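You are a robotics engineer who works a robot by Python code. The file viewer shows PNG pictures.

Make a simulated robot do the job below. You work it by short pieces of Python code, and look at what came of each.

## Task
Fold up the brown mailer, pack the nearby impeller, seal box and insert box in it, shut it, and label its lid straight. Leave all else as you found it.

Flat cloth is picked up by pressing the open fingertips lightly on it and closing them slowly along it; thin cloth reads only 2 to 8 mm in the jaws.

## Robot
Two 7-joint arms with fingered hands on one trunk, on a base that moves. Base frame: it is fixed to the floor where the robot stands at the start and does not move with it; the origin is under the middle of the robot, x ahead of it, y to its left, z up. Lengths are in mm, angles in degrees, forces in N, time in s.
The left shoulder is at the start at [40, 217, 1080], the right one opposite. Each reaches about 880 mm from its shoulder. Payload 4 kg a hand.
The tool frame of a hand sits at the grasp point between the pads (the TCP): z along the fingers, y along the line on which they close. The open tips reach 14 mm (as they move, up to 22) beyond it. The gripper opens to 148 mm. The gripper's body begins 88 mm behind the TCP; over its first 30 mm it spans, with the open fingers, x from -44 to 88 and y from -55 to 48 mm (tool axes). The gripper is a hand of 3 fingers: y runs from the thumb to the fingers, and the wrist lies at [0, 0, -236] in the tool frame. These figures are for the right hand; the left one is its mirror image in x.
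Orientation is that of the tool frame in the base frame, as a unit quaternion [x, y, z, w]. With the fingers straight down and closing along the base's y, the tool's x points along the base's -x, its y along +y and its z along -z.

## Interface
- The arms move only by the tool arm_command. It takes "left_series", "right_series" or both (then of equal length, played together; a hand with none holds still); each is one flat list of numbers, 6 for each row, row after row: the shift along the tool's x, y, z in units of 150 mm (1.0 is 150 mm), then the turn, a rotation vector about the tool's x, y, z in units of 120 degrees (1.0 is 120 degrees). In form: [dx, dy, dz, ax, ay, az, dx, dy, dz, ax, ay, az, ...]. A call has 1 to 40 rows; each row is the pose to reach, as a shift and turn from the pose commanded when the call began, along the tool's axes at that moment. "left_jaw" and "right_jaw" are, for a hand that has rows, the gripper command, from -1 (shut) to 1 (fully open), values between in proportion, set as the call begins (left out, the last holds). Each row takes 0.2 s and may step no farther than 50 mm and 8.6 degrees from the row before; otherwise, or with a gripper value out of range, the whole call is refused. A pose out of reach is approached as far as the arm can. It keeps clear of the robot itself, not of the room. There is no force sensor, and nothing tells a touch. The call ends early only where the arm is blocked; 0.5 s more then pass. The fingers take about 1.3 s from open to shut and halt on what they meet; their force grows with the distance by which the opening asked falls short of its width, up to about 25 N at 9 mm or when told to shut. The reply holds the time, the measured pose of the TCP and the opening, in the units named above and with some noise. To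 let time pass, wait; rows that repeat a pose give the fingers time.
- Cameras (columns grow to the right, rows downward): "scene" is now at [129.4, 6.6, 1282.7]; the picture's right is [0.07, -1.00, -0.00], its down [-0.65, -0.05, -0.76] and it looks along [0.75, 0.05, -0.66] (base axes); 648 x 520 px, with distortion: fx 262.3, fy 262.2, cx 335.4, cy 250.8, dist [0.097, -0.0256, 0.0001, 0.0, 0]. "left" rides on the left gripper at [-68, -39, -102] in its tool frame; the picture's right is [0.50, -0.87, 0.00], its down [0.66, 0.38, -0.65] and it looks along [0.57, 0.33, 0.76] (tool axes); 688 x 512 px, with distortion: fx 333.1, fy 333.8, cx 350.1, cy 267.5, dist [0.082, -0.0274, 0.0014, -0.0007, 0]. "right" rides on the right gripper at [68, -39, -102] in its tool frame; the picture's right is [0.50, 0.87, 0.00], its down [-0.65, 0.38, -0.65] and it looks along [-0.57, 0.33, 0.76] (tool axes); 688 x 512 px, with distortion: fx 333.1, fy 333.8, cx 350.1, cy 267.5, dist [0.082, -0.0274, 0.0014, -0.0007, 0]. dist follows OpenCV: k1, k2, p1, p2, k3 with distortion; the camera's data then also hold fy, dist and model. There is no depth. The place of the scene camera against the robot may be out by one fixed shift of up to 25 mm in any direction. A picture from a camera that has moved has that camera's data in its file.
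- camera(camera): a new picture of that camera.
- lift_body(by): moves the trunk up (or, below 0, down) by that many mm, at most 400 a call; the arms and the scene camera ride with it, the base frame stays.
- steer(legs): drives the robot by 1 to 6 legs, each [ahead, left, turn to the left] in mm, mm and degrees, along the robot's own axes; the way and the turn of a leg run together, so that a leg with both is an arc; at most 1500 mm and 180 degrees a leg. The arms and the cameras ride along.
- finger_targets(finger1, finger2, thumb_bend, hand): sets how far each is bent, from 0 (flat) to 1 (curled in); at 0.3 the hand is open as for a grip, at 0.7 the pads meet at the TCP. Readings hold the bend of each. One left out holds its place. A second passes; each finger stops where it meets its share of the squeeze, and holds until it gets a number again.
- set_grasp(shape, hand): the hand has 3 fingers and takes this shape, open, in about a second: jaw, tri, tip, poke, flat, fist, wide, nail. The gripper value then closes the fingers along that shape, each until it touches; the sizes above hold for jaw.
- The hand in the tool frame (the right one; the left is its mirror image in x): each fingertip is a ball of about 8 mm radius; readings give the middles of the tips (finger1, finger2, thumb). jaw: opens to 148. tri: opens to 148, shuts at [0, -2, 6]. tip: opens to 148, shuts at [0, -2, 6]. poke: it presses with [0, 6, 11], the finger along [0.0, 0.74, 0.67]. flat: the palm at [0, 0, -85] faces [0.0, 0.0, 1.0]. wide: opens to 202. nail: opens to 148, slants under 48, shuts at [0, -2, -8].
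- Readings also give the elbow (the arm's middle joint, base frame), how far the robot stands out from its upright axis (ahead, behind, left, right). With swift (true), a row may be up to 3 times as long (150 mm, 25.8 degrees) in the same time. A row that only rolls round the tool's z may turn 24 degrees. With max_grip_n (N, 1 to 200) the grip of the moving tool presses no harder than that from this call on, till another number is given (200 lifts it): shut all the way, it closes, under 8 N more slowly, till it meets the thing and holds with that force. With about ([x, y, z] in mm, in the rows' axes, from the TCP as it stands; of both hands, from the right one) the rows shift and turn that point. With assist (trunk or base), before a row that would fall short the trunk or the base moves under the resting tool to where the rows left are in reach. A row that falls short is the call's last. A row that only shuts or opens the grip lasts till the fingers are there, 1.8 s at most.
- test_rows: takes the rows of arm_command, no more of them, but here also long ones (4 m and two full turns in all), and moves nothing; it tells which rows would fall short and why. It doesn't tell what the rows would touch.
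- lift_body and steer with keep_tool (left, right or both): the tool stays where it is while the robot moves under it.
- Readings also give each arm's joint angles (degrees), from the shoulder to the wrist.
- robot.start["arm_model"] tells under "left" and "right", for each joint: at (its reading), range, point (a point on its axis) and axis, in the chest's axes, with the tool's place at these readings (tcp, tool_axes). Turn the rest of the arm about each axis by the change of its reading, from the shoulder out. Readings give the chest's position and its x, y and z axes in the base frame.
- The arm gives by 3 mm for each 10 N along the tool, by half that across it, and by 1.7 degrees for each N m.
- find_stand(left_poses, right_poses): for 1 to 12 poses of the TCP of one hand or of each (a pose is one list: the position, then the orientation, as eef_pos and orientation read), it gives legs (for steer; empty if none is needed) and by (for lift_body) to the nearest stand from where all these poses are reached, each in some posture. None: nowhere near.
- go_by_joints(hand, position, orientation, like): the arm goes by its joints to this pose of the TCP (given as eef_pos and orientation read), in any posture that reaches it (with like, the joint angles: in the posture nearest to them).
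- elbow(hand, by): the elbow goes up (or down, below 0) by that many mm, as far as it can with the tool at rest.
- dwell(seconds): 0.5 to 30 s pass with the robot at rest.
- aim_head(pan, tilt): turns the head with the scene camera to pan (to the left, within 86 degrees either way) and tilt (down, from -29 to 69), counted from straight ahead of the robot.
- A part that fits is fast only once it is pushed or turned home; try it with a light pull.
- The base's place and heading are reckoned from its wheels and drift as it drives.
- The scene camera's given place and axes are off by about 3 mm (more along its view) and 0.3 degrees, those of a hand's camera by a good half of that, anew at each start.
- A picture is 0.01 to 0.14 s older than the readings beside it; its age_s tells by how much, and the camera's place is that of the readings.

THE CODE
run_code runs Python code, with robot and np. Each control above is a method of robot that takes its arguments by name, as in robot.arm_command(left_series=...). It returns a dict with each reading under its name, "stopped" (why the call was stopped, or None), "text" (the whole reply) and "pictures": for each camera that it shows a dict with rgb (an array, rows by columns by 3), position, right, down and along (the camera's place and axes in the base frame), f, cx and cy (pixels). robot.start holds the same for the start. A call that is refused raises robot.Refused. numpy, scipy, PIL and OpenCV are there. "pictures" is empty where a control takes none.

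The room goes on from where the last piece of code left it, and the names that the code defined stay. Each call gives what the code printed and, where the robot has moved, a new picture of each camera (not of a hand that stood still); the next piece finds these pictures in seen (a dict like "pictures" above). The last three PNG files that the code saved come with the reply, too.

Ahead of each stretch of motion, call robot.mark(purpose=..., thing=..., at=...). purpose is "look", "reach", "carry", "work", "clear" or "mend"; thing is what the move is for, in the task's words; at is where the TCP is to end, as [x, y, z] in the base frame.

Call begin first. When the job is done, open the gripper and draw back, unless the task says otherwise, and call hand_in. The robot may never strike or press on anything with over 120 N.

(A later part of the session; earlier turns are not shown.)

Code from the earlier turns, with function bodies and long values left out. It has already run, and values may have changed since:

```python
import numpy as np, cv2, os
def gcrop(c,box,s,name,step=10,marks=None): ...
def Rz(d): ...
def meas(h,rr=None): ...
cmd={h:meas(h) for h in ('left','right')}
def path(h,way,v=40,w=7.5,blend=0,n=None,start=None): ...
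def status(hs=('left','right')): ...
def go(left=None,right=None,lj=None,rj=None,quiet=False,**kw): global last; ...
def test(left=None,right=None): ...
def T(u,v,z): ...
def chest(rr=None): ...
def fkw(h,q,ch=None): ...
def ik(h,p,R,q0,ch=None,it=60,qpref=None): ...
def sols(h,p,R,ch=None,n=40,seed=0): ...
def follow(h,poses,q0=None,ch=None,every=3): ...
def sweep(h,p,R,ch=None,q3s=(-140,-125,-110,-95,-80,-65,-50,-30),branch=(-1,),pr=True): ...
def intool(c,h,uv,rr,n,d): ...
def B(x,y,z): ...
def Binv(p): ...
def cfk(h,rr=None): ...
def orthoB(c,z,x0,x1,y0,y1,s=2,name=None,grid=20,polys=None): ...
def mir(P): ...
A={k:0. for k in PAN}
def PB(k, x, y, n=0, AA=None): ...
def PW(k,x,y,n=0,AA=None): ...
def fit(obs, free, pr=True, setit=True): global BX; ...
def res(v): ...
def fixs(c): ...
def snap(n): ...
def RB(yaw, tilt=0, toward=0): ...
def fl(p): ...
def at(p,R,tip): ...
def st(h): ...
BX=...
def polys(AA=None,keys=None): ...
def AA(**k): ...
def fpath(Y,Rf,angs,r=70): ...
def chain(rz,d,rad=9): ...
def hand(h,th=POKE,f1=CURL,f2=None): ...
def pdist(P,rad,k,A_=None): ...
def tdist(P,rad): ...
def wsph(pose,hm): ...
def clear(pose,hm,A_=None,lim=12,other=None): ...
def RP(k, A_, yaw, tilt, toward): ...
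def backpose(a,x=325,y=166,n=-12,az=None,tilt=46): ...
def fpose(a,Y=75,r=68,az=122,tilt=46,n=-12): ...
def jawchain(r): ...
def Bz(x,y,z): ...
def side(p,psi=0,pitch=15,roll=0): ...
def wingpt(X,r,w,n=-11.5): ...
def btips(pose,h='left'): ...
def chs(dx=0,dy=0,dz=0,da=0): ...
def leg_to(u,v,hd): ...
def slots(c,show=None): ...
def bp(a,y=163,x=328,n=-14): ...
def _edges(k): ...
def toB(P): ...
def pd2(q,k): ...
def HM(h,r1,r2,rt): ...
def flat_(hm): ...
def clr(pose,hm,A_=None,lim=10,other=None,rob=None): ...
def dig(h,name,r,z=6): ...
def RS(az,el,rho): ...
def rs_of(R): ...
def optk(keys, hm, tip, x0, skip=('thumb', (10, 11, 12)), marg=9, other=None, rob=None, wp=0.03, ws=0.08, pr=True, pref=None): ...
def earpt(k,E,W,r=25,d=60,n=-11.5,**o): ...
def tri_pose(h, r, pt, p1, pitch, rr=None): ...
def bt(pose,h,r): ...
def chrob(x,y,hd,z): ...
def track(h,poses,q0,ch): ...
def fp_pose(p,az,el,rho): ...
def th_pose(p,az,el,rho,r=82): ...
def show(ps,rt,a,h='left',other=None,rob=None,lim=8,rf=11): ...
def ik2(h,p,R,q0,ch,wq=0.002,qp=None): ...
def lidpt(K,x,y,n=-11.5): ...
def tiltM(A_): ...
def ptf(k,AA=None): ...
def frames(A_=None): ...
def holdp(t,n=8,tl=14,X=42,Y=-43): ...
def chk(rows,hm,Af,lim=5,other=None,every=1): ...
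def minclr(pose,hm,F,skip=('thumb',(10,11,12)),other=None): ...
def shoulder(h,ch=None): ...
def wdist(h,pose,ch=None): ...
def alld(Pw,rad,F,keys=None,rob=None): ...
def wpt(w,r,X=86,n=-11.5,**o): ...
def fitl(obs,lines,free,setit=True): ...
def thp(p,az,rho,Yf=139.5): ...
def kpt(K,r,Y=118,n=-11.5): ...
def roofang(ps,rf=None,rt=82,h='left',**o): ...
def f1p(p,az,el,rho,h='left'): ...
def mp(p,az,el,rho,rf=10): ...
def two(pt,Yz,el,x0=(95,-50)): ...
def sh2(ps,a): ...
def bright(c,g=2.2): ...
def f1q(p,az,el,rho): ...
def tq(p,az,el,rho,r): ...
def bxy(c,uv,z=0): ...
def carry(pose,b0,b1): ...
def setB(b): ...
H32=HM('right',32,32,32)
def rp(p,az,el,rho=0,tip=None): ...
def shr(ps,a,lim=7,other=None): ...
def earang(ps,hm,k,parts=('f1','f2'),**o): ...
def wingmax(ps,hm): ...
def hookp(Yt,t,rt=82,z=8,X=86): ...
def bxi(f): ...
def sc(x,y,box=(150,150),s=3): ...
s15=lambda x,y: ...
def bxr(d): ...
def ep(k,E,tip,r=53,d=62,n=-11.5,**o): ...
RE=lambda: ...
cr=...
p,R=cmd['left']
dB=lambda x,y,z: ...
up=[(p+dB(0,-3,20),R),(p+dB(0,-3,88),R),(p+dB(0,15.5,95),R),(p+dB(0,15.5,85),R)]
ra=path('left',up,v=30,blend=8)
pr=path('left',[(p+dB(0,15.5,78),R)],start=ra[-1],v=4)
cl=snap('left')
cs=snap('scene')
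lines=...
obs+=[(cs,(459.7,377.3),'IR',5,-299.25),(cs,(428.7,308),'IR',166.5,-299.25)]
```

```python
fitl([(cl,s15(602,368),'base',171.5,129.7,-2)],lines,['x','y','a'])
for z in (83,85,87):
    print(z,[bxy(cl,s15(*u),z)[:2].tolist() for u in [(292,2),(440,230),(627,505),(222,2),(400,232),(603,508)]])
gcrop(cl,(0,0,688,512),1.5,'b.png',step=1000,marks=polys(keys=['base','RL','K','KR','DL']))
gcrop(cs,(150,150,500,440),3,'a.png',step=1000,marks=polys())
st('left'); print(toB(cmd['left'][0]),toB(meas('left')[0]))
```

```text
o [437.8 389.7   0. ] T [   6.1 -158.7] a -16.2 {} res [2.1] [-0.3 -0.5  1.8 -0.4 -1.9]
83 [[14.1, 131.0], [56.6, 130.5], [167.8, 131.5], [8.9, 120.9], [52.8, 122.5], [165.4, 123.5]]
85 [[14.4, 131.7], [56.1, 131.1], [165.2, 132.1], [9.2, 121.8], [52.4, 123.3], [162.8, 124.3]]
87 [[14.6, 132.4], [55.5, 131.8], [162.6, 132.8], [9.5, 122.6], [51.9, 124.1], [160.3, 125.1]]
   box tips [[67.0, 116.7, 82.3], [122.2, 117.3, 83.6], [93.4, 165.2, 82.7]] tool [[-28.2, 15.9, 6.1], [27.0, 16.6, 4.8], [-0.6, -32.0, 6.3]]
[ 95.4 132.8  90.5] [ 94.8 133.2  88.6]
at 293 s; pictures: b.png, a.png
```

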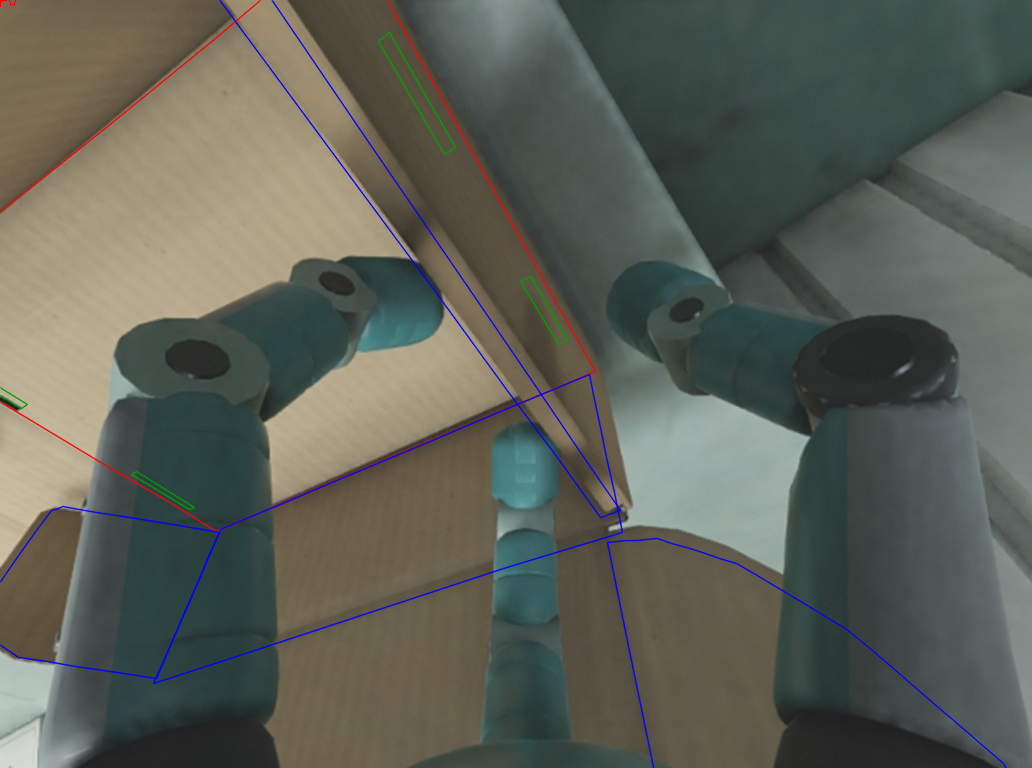

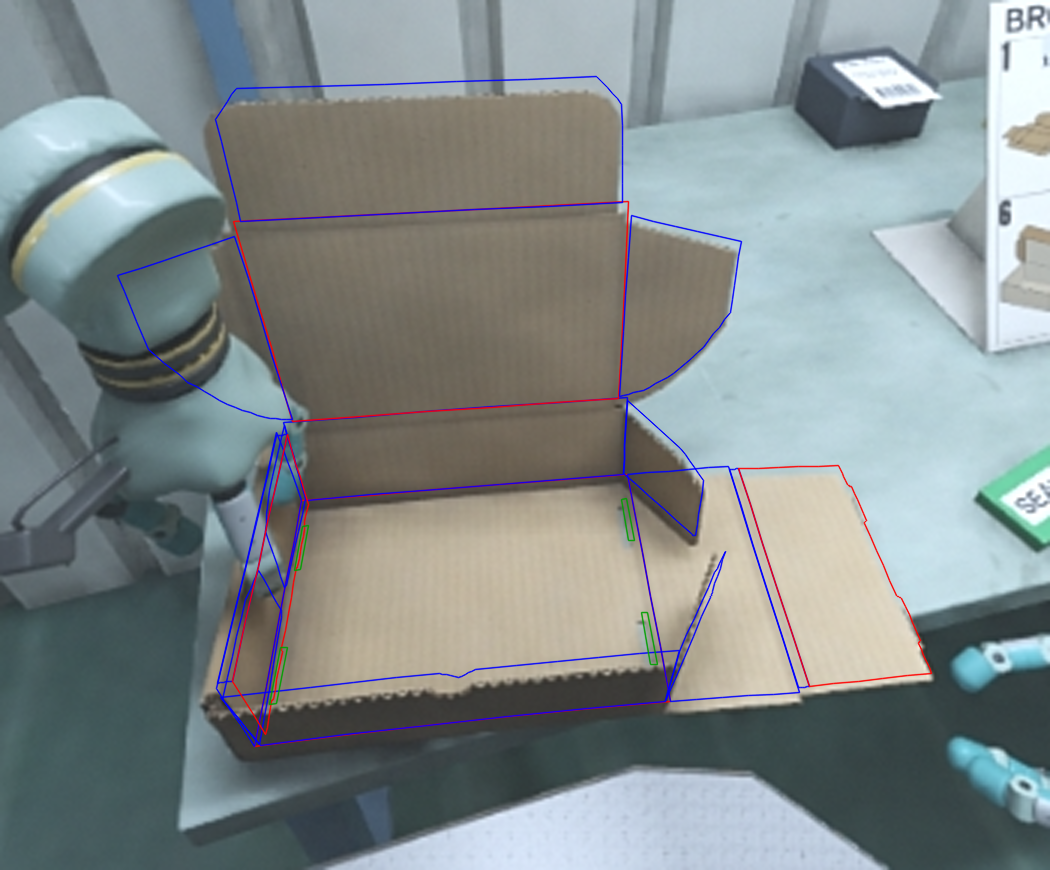

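```python
p,R=cmd['left']
rows=[(p+dB(*d),R) for d in [(0,-1.5,10),(0,0,20),(0,6,22),(0,10,19),(0,10,13),(0,10,8),(0,10,3),(0,10,3)]]
robot.mark(purpose='mend',thing='brown mailer: left rim',at=rows[-1][0].tolist())
go(left=rows); st('left')
cl=snap('left'); gcrop(cl,(0,0,688,512),1.5,'b.png',step=1000,marks=polys(keys=['base','RL']))
```

```text
left pos [567.2 499.4 902. ] err [-1.9 -0.9  5.5] rot err 0.2 w 39.8 q [  87.6   29.4  -86.9  111.2 -128.4  113.1  126.1] elb [ 525.8  777.5 1125.1]
    tips [[537.9, 491.0, 896.1], [590.5, 476.1, 896.2], [574.9, 530.5, 895.8]] bend [0.57, 0.57, 0.57]
clock 295.1 stopped None chest [117.2, 450.7, 1139.1]
   box tips [[68.0, 125.2, 93.1], [122.6, 125.5, 93.2], [92.5, 173.4, 92.8]] tool [[-26.1, 15.7, 5.9], [28.5, 16.5, 5.7], [-0.6, -32.0, 6.3]]
at 295 s; pictures: scene, left, b.png
```

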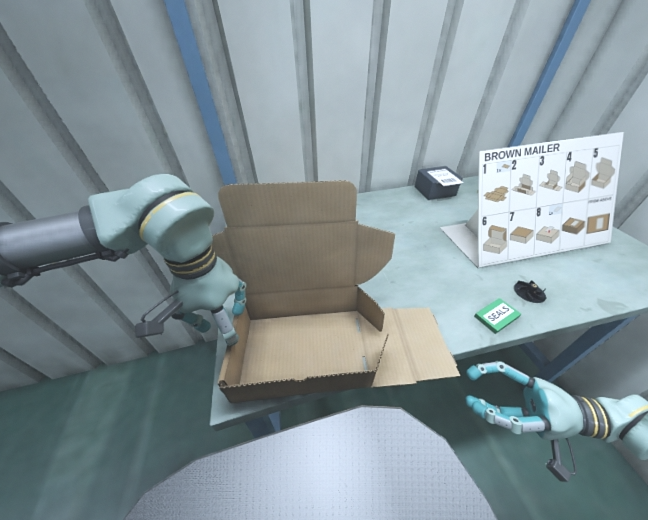

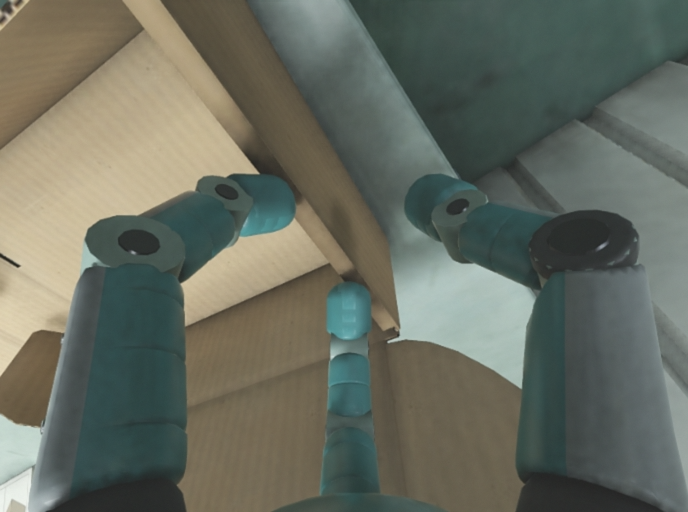

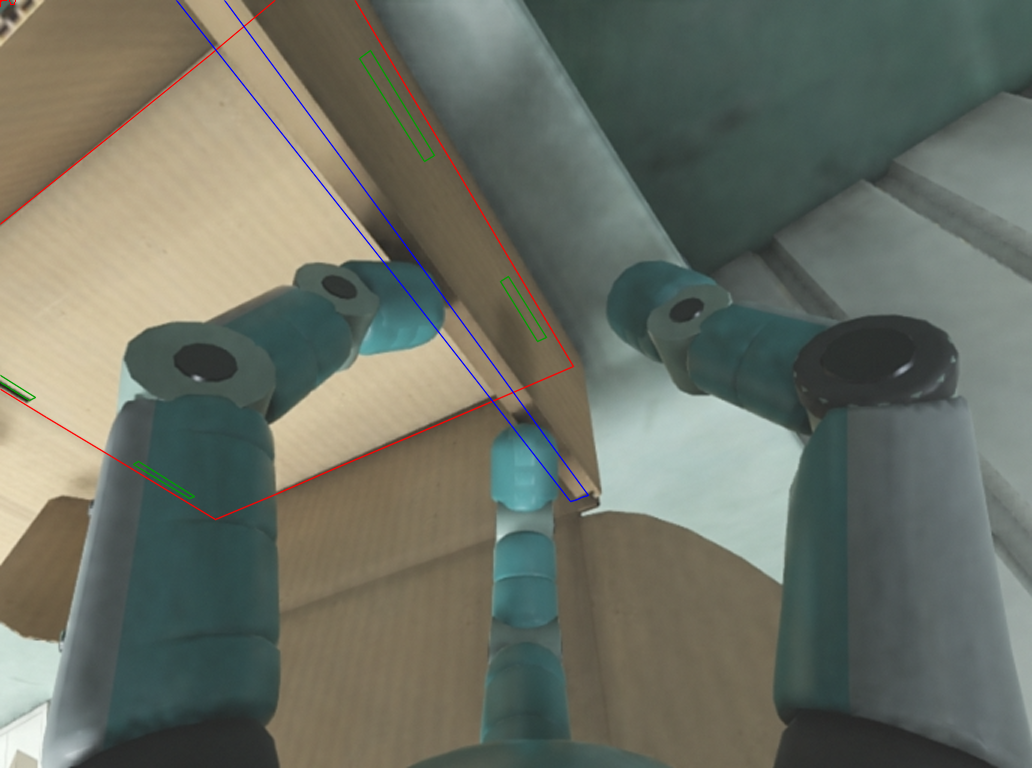

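```python
A['KR']=56.; A['FR']=57.; A['K']=85.
p,R=cmd['left']
lift=[(p+dB(-1,0,12),R),(p+dB(-8,-8,28),R)]
H82=HM('left',82,82,82)
wa=[hookp(95,14,z=106),hookp(-48,28,z=62),hookp(-63,28,z=28)]
ra=path('left',wa,start=lift[-1],v=38,blend=40); rb=[hookp(-61,28,z=18),hookp(-58,28,z=10),hookp(-57,28,z=5),hookp(-57,28,z=1)]
chk([lift[-1]]+ra+rb[:2],H82,A,lim=8,other=(cmd['right'],H32)); t=test(left=lift+ra+rb)
```

```text
9 f29-KR 8
  10 thumb12-base 2, thumb12-table 5, f19-FR 3, f29-KR 2
every row is in reach
left fingertips at the last pose, as now bent (base frame): [[453.0, 234.0, 846.0], [505.0, 219.0, 846.0], [491.0, 269.0, 824.0]]
at 295 s; pictures: scene
```

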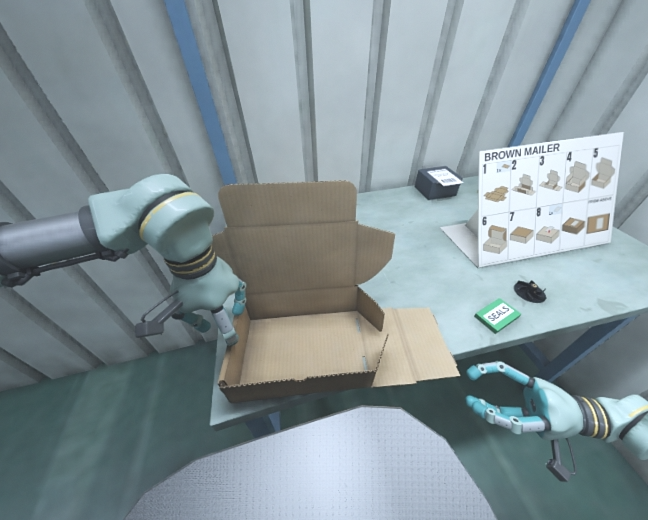

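```python
robot.mark(purpose='reach',thing='brown mailer: right ears',at=rb[-1][0].tolist())
go(left=lift,quiet=True)
last=robot.set_grasp(shape='jaw',hand='left')
go(left=ra); st('left')
cl=snap('left'); cs=snap('scene')
gcrop(cl,(0,0,688,512),1.5,'b.png',step=1000,marks=polys())
gcrop(cs,(150,150,500,440),3,'a.png',step=1000,marks=polys())
```

```text
left pos [482.4 238.5 870.3] err [-1.   0.1 -4.5] rot err 0.8 w 146.9 q [  68.8    3.2  -75.3  100.6 -134.1   94.5  143.9] elb [ 520.6  614.3 1015.6]
    tips [[403.7, 220.9, 884.1], [539.9, 180.8, 884.9], [502.2, 305.8, 827.4]] bend [0.3, 0.3, 0.31]
clock 299.4 stopped None chest [119.0, 448.8, 1138.7]
   box tips [[14.3, -171.6, 81.1], [156.3, -172.2, 81.9], [85.3, -62.7, 24.4]] tool [[-70.7, 40.9, 5.5], [71.3, 41.7, 5.1], [0.2, -82.0, 6.1]]
at 299 s; pictures: scene, left, b.png, a.png
```

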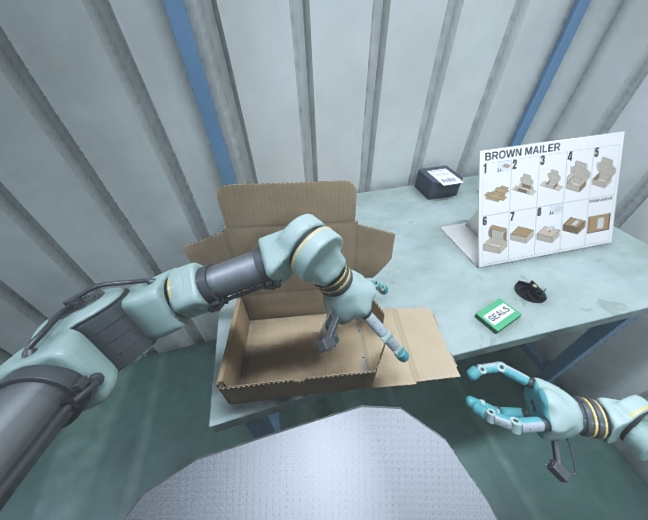

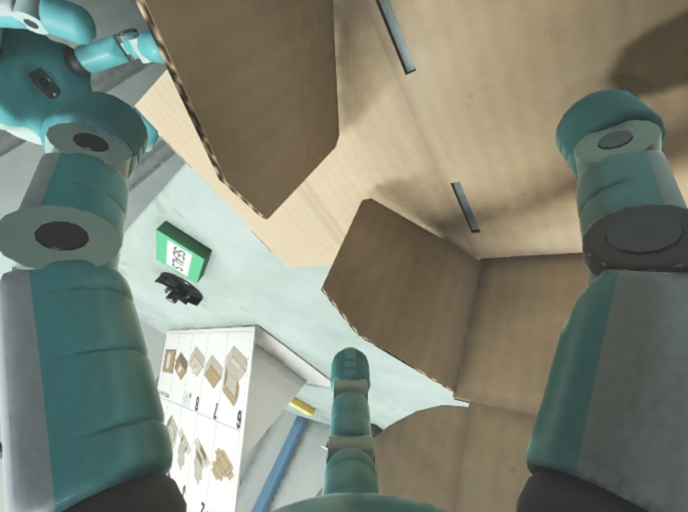

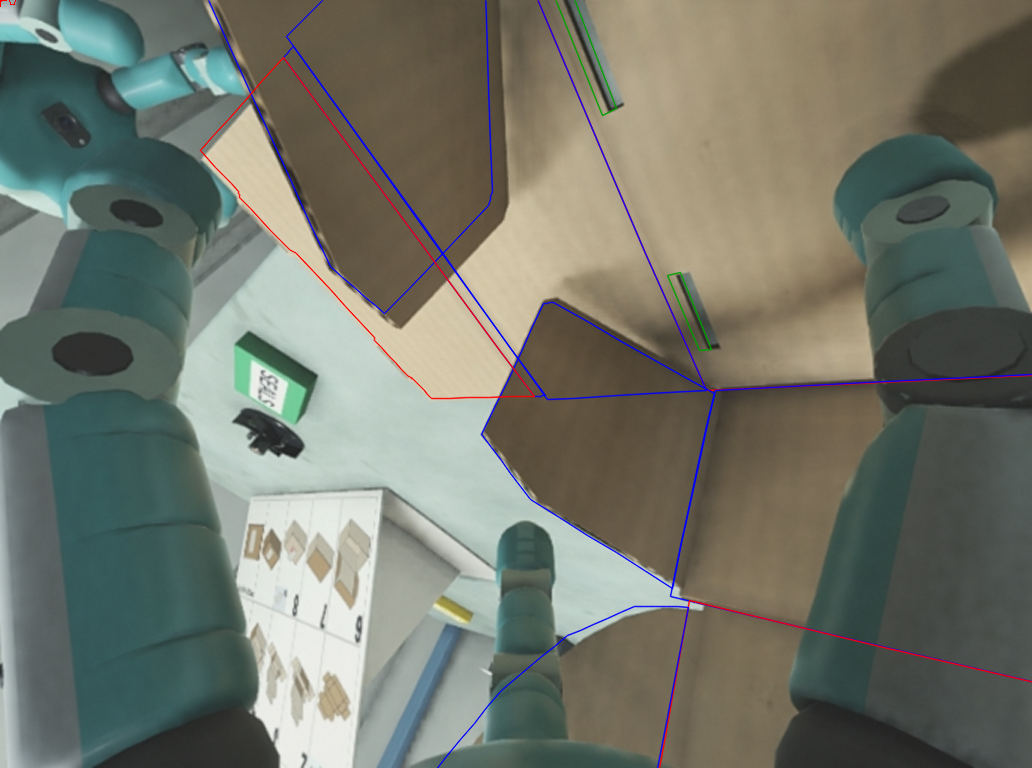

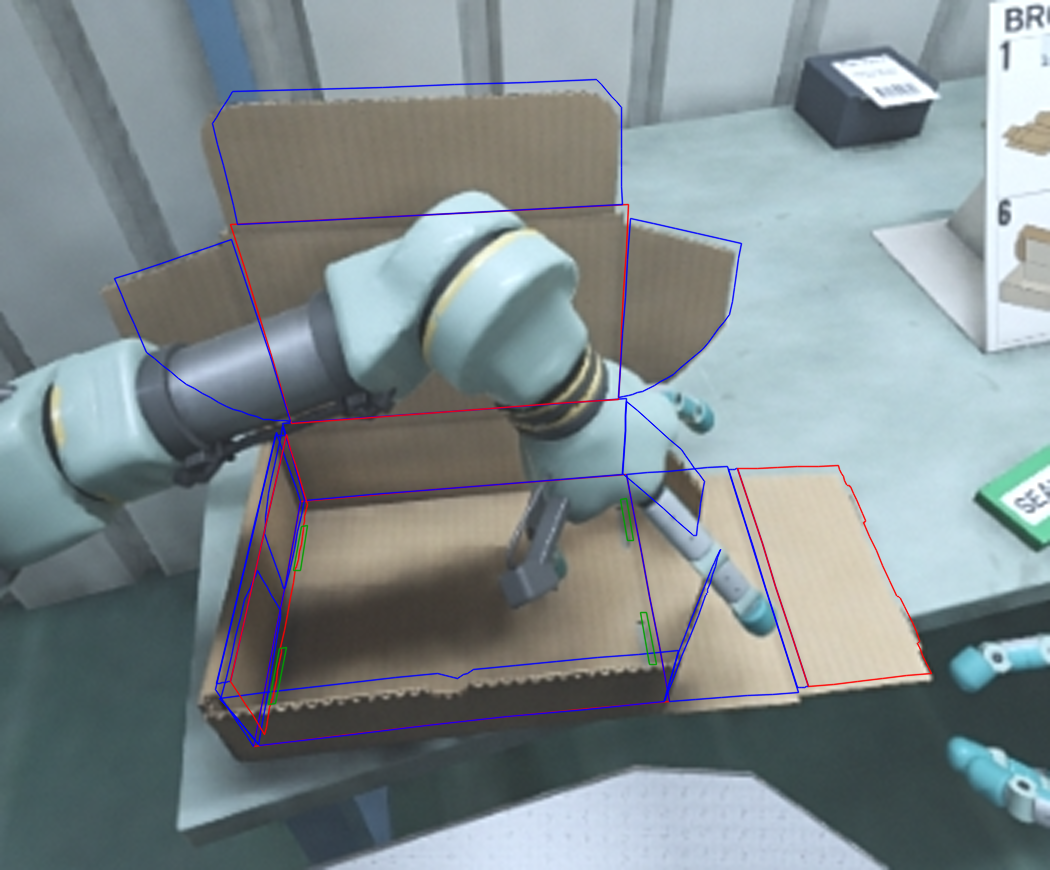

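```python
obs=[(cl,s15(617,107),'base',58,-121.75),(cl,s15(684,273),'base',113,-121.75),(cl,s15(713,348),'base',149,-121.75),(cl,s15(506,210),'FR',-3.5,-202),(cl,s15(400,328),'FR',-64.2,-203.6),(cl,s15(551,298),'KR',175,-202),(cl,s15(483,434),'KR',236.5,-203.6),(cl,s15(201,151),'IR',5,-299.25),(cl,s15(432,399),'IR',166.5,-299.25)]
fitl(obs,[],['x','y','a','FR','KR'])
rb=[hookp(-61,28,z=20),hookp(-58,28,z=13),hookp(-56,28,z=8),hookp(-56,28,z=4.5)]
robot.mark(purpose='work',thing='brown mailer: right ears',at=rb[-1][0].tolist())
go(left=rb); st('left')
last=robot.finger_targets(finger1=0.61,finger2=0.61,hand='left'); status(['left']); st('left')
cl=snap('left'); cs=snap('scene'); cr=snap('right')
gcrop(cl,(0,0,688,512),1.5,'b.png',step=1000,marks=polys(AA(FR=90,KR=90)))
gcrop(cs,(150,150,500,440),3,'a.png',step=1000,marks=polys(AA(FR=90,KR=90)))
```

```text
o [438.5 390.9   0. ] T [   6.8 -157.5] a -16.1 {'FR': 61, 'KR': 57} res [1.2 1.8 1.4 2.4 2.4 1.4 1.2 0.5 0.8] []
left pos [484.8 245.  852.9] err [-1.5 -1.3  1.6] rot err 1.9 w 147.3 q [  67.7    4.2  -76.8  100.4 -135.1   93.8  143.2] elb [ 518.4  623.  1008. ]
    tips [[406.0, 227.0, 865.7], [542.2, 187.1, 866.9], [504.3, 310.9, 811.0]] bend [0.3, 0.3, 0.3]
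clock 300.8 stopped None chest [118.1, 449.0, 1138.5]
   box tips [[14.2, -166.4, 62.7], [156.2, -167.0, 63.9], [85.4, -58.5, 8.0]] tool [[-70.7, 40.9, 5.5], [71.3, 41.7, 5.1], [0.3, -80.2, 7.4]]
left pos [484.9 244.  852.1] err [-1.4 -2.3  0.8] rot err 1.8 w 81.8 q [  67.6    4.1  -76.8  100.4 -135.1   93.7  143.2] elb [ 519.9  621.7 1005.6]
    tips [[457.9, 234.9, 849.6], [504.4, 221.1, 850.4], [504.4, 309.8, 810.0]] bend [0.58, 0.59, 0.32]
clock 302.1 stopped None chest [117.1, 448.1, 1138.1]
   box tips [[62.0, -144.4, 46.6], [110.4, -144.8, 47.4], [85.8, -59.6, 7.0]] tool [[-23.4, 13.5, 9.3], [25.1, 14.1, 9.0], [0.3, -80.2, 7.4]]
at 302 s; pictures: scene, left, b.png, a.png
```

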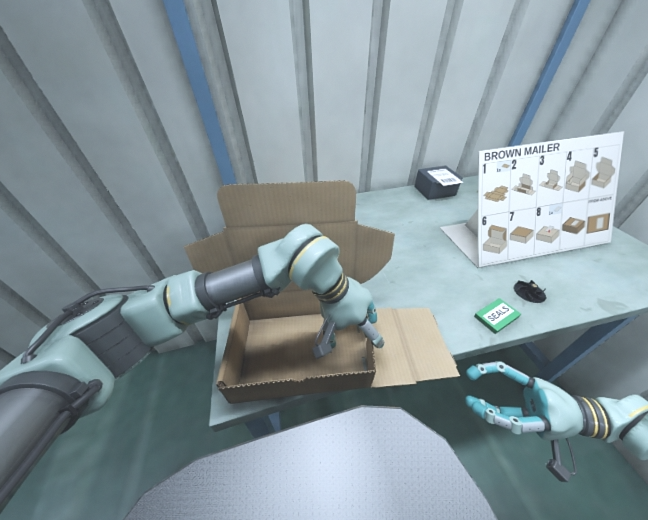

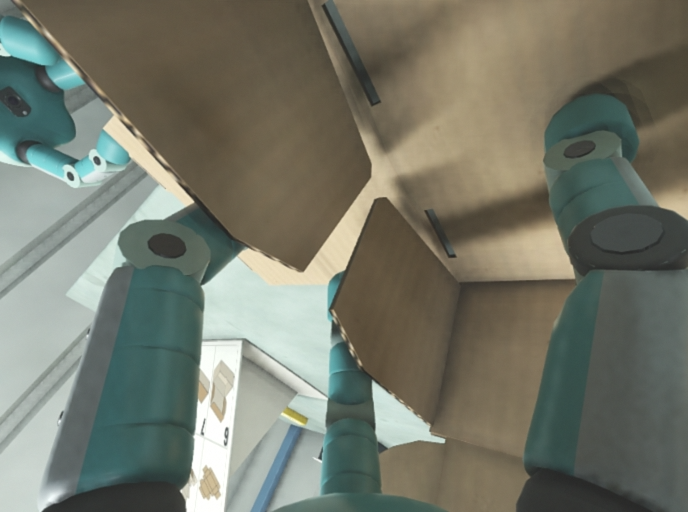

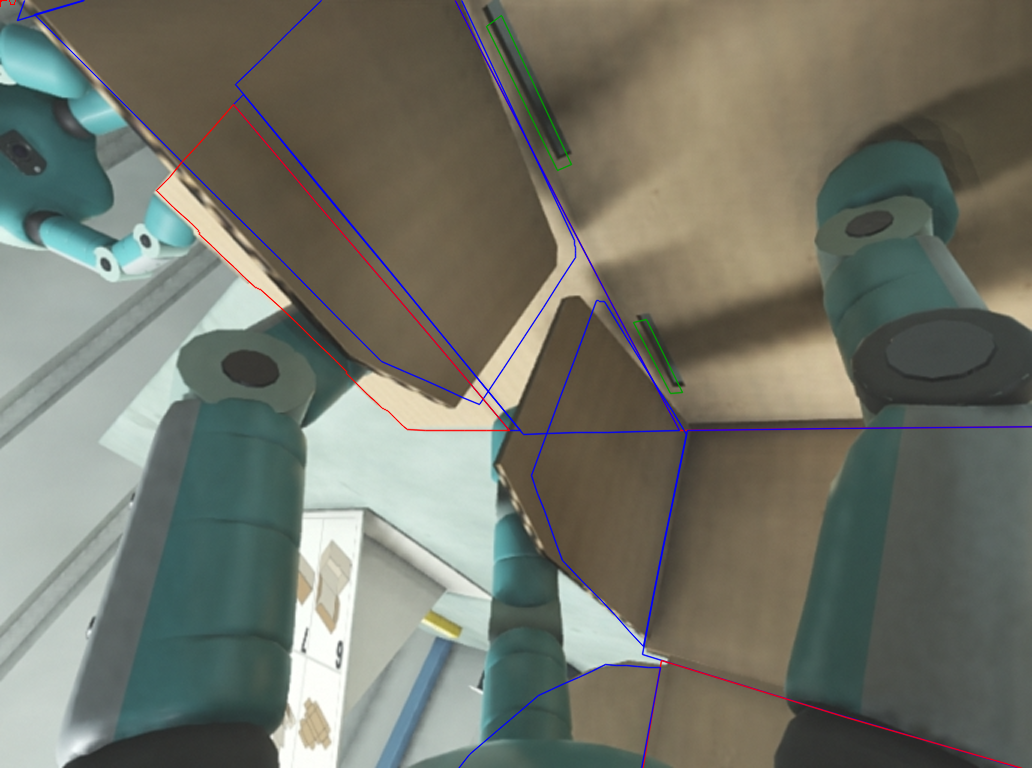

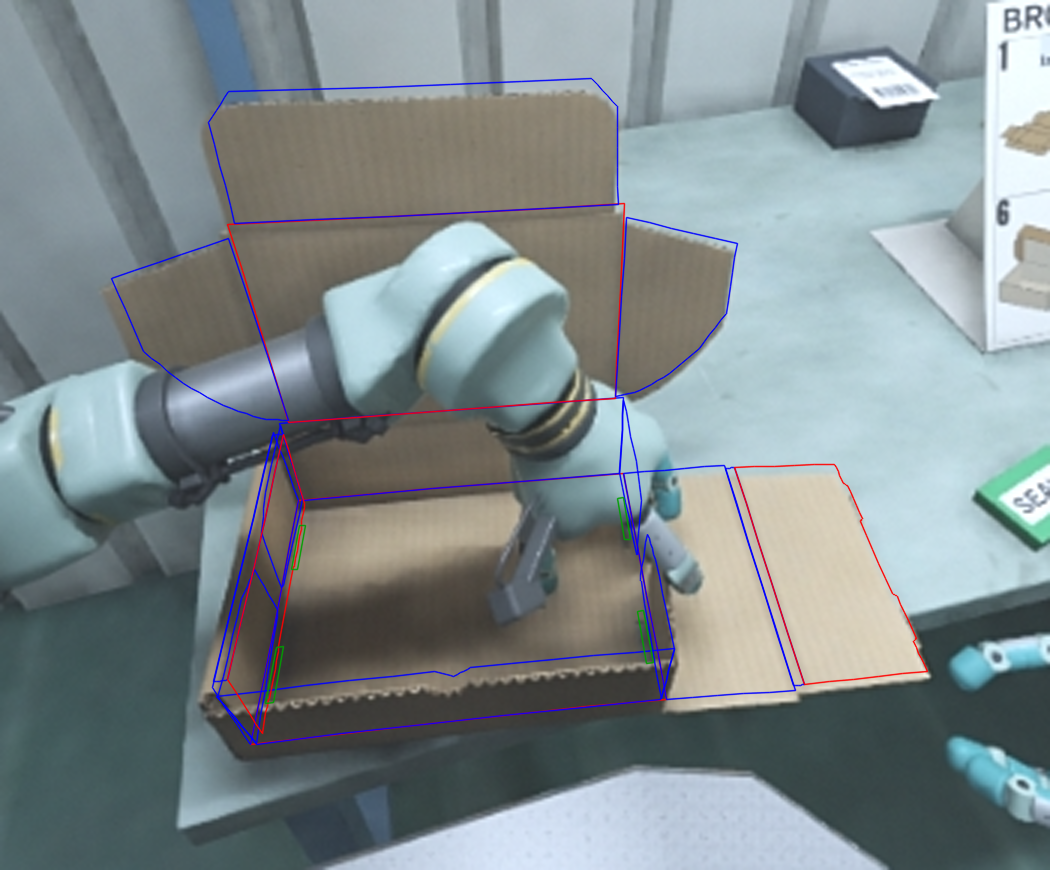

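```python
A['FR']=A['KR']=92.
p,R=cmd['left']; tp=p+R@dig('left','thumb',82)
lv=[at(tp+dB(0,1.3*f,-0.5*f),RS(90,62-9*f,0),dig('left','thumb',82)) for f in (0.33,0.67,1)]
ra=[rp((15,-305,-23),-108,8),rp((17,-286,-24),-108,8),rp((18,-280,-20),-108,8)]
rb=path('right',[rp((20,-279,10),-108,8),rp((24,-268,45),-106,9),rp((40,-245,85),-102,10)],start=ra[-1],v=18,blend=14)
chk(ra+rb,H32,AA(OR=40),lim=8); t=test(left=lv,right=ra+rb)
st('right')
gcrop(cr,(200,0,600,400),2.5,'c.png',step=1000,marks=polys(keys=['IR'])+[(np.array([T(0,v,z) for v in np.linspace(-300,-600,30)]),(0,255,0)) for z in (800,)])
```

```text
2 f28-table 6
  3 f211-table 6
  9 f212-IR -1
every row is in reach
left fingertips at the last pose, as now bent (base frame): [[461.0, 246.0, 859.0], [506.0, 234.0, 858.0], [505.0, 313.0, 804.0]]
right fingertips at the last pose, as now bent (base frame): [[361.0, 170.0, 888.0], [410.0, 144.0, 888.0], [381.0, 150.0, 840.0]]
   box tips [[-40.3, -314.8, -19.1], [12.5, -332.0, -20.1], [-15.4, -329.6, -67.5]] tool [[27.9, 16.4, 6.1], [-27.6, 15.5, 6.0], [-0.4, -32.3, 6.3]]
at 302 s; pictures: scene, c.png
```

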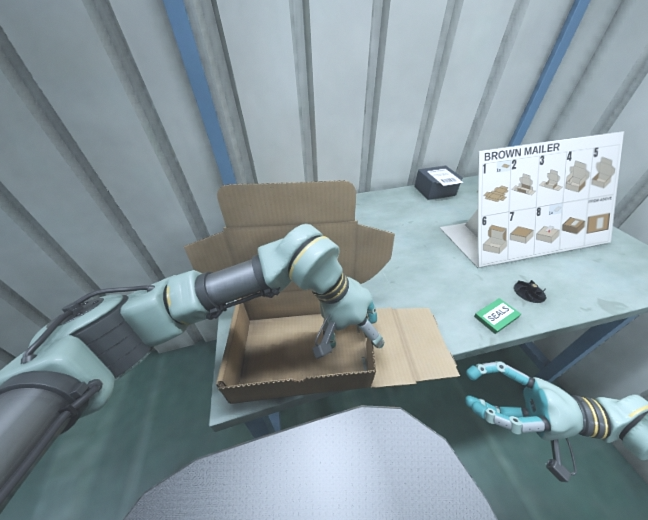

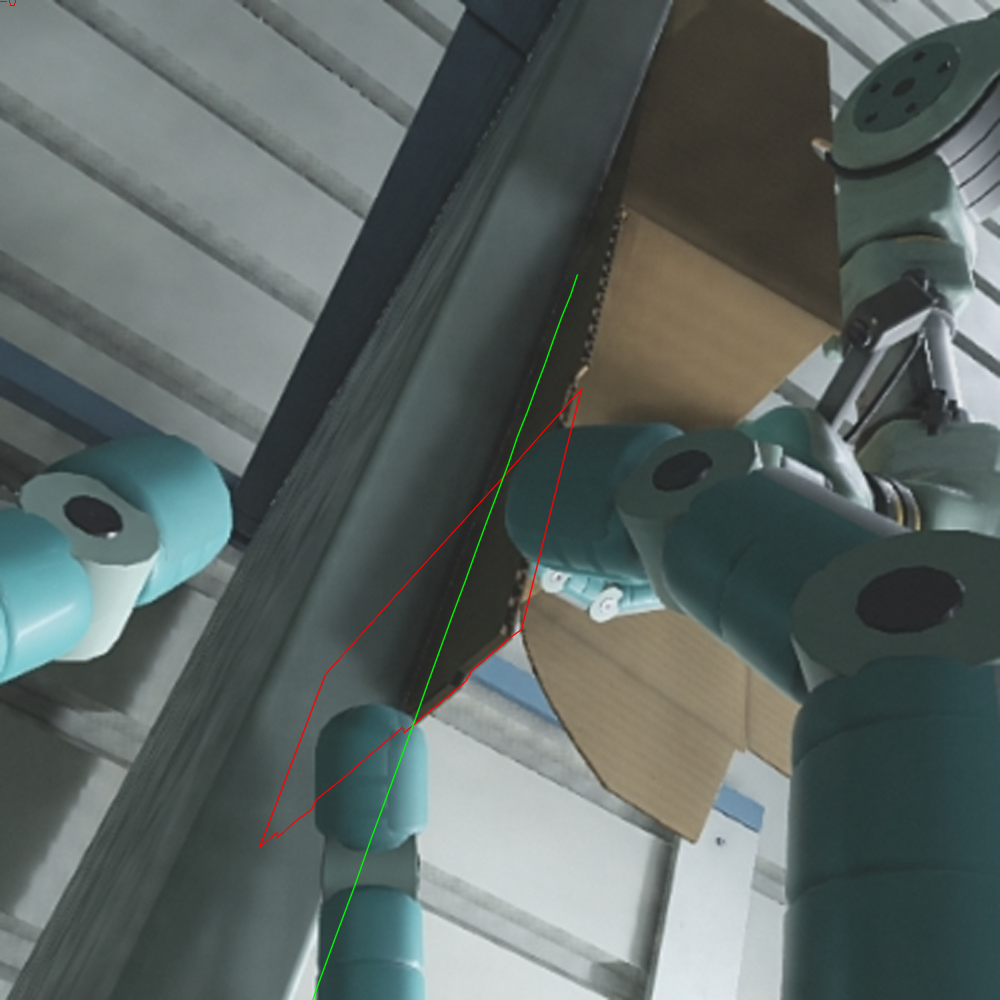

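```python
robot.mark(purpose='work',thing='brown mailer: right wing',at=rb[-1][0].tolist())
go(left=lv,right=ra+rb); st('left'); st('right')
cl=snap('left'); cs=snap('scene'); cr=snap('right')
a_=AA(OR=30,RR=13,IR=12)
gcrop(cl,(0,0,688,512),1.5,'b.png',step=1000,marks=polys(a_))
gcrop(cs,(150,150,500,440),3,'a.png',step=1000,marks=polys(a_))
```

```text
left pos [487.4 256.  862.9] err [-1.4  1.   1.8] rot err 1.7 w 79.4 q [  62.5    9.3  -71.2  104.2 -132.2   88.1  140.9] elb [509.5 657.  978.6]
    tips [[460.9, 247.4, 863.7], [503.4, 235.3, 863.0], [504.2, 312.7, 811.8]] bend [0.59, 0.59, 0.32]
right pos [381.5 148.5 873.9] err [ 1.1 -1.3  0.6] rot err 0.2 w 47.7 q [ 37.2  91.5 -89.8 118.2   2.5  50.1  16.5] elb [ 102.9 -134.9 1124.1]
    tips [[361.0, 169.4, 889.0], [409.2, 143.3, 887.9], [382.2, 148.9, 841.0]] bend [0.57, 0.57, 0.57]
clock 304.7 stopped None chest [117.3, 449.6, 1137.7]
   box tips [[61.4, -131.6, 60.7], [105.6, -131.5, 60.0], [84.8, -56.9, 8.8]] tool [[-23.0, 13.3, 8.4], [21.2, 12.6, 8.9], [0.2, -77.8, 7.6]]
   box tips [[-13.0, -234.3, 86.0], [40.6, -246.0, 84.9], [13.1, -248.1, 38.0]] tool [[27.9, 16.4, 6.1], [-26.9, 15.2, 5.9], [-0.4, -32.3, 6.3]]
at 305 s; pictures: scene, right, left, b.png, a.png
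```

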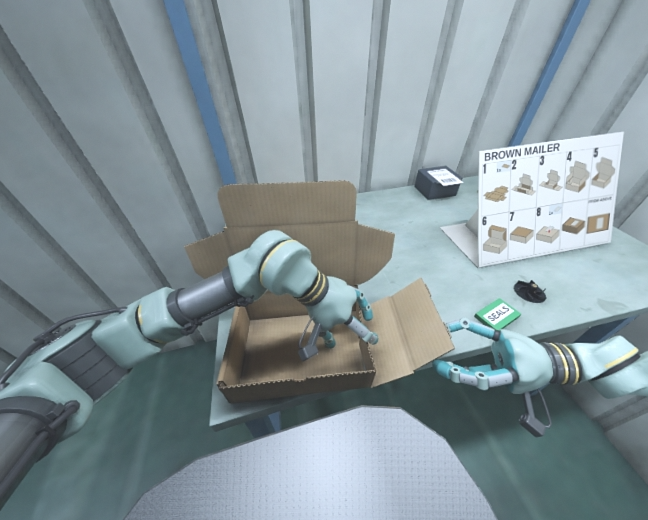

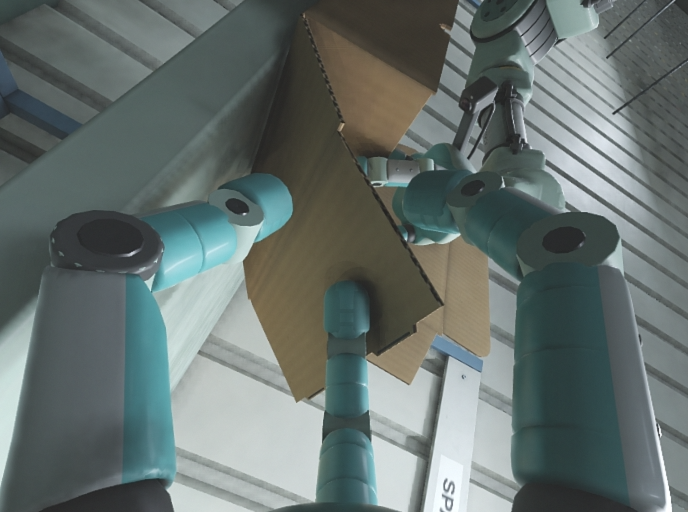

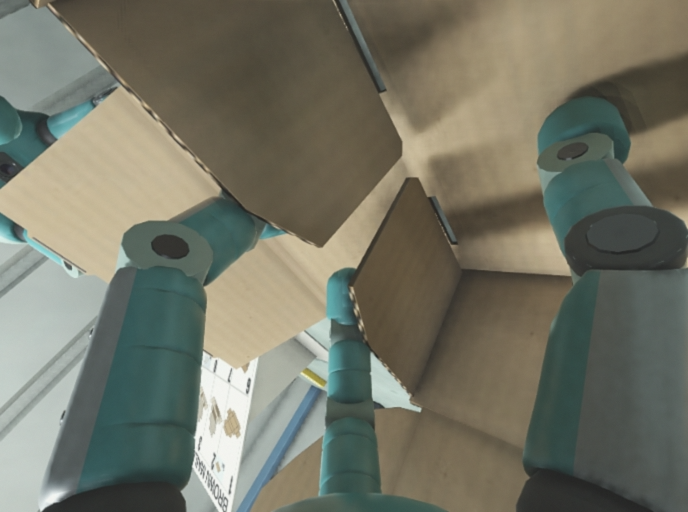

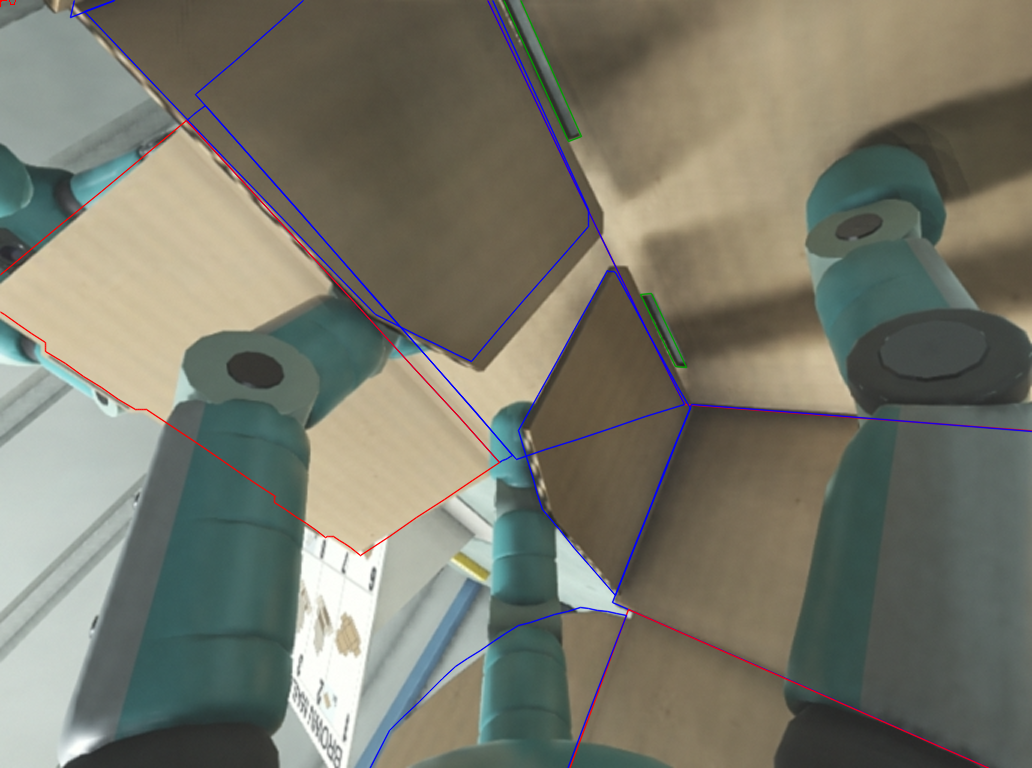

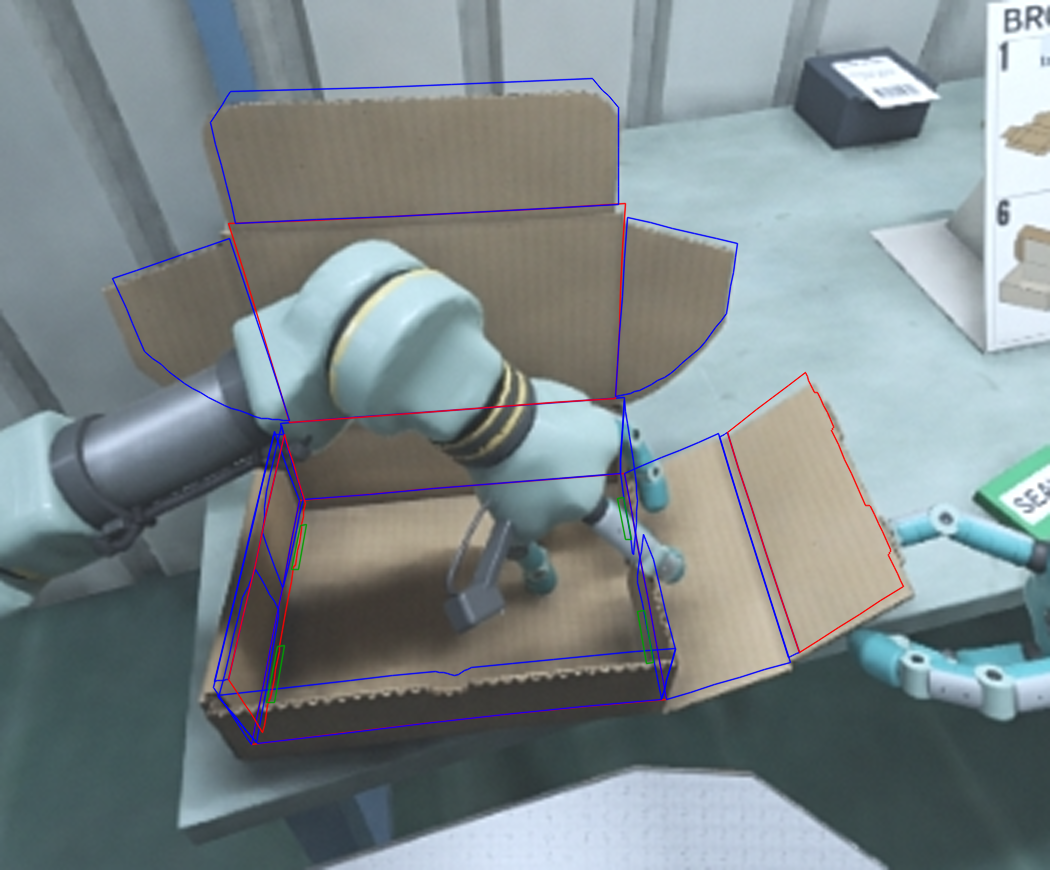

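```python
wa=[rp((42,-238,90),-94,10),rp((46,-230,95),-87,10),rp((75,-210,104),-85,10),rp((105,-180,112),-88,10),rp((113,-148,114),-90,10)]
rc=path('right',wa,v=16,w=6,blend=10); t=test(right=rc)
if 'every row' in t['text']:
    robot.mark(purpose='work',thing='brown mailer: right wing',at=rc[-1][0].tolist())
    go(right=rc); st('left'); st('right')
    cl=snap('left'); cs=snap('scene'); cr=snap('right')
    a_=AA(OR=76,RR=14,IR=14)
    gcrop(cl,(0,0,688,512),1.5,'b.png',step=1000,marks=polys(a_))
    gcrop(cs,(150,150,500,440),3,'a.png',step=1000,marks=polys(a_))
```

```text
every row is in reach
right fingertips at the last pose, as now bent (base frame): [[453.0, 233.0, 917.0], [506.0, 217.0, 916.0], [478.0, 217.0, 870.0]]
right pos [478.1 216.  902.6] err [ 1.2 -0.7  0.3] rot err 0.7 w 49.3 q [ 52.8  74.9 -84.8 111.4 -19.   47.4  50.5] elb [ 191.5 -122.8 1067.5]
    tips [[451.9, 232.3, 917.4], [508.9, 216.7, 917.0], [478.7, 216.8, 869.7]] bend [0.56, 0.56, 0.57]
clock 307.3 stopped None chest [117.6, 449.1, 1140.9]
   box tips [[62.3, -127.9, 62.3], [109.1, -126.6, 62.5], [86.4, -57.5, 8.7]] tool [[-23.9, 12.1, 5.5], [22.9, 11.2, 4.5], [0.3, -76.3, 8.2]]
   box tips [[56.9, -148.6, 114.4], [116.0, -147.7, 114.0], [86.9, -156.0, 66.7]] tool [[29.7, 15.9, 6.0], [-29.4, 15.7, 6.7], [-0.4, -32.3, 6.3]]
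at 308 s; pictures: scene, right, b.png, a.png
```

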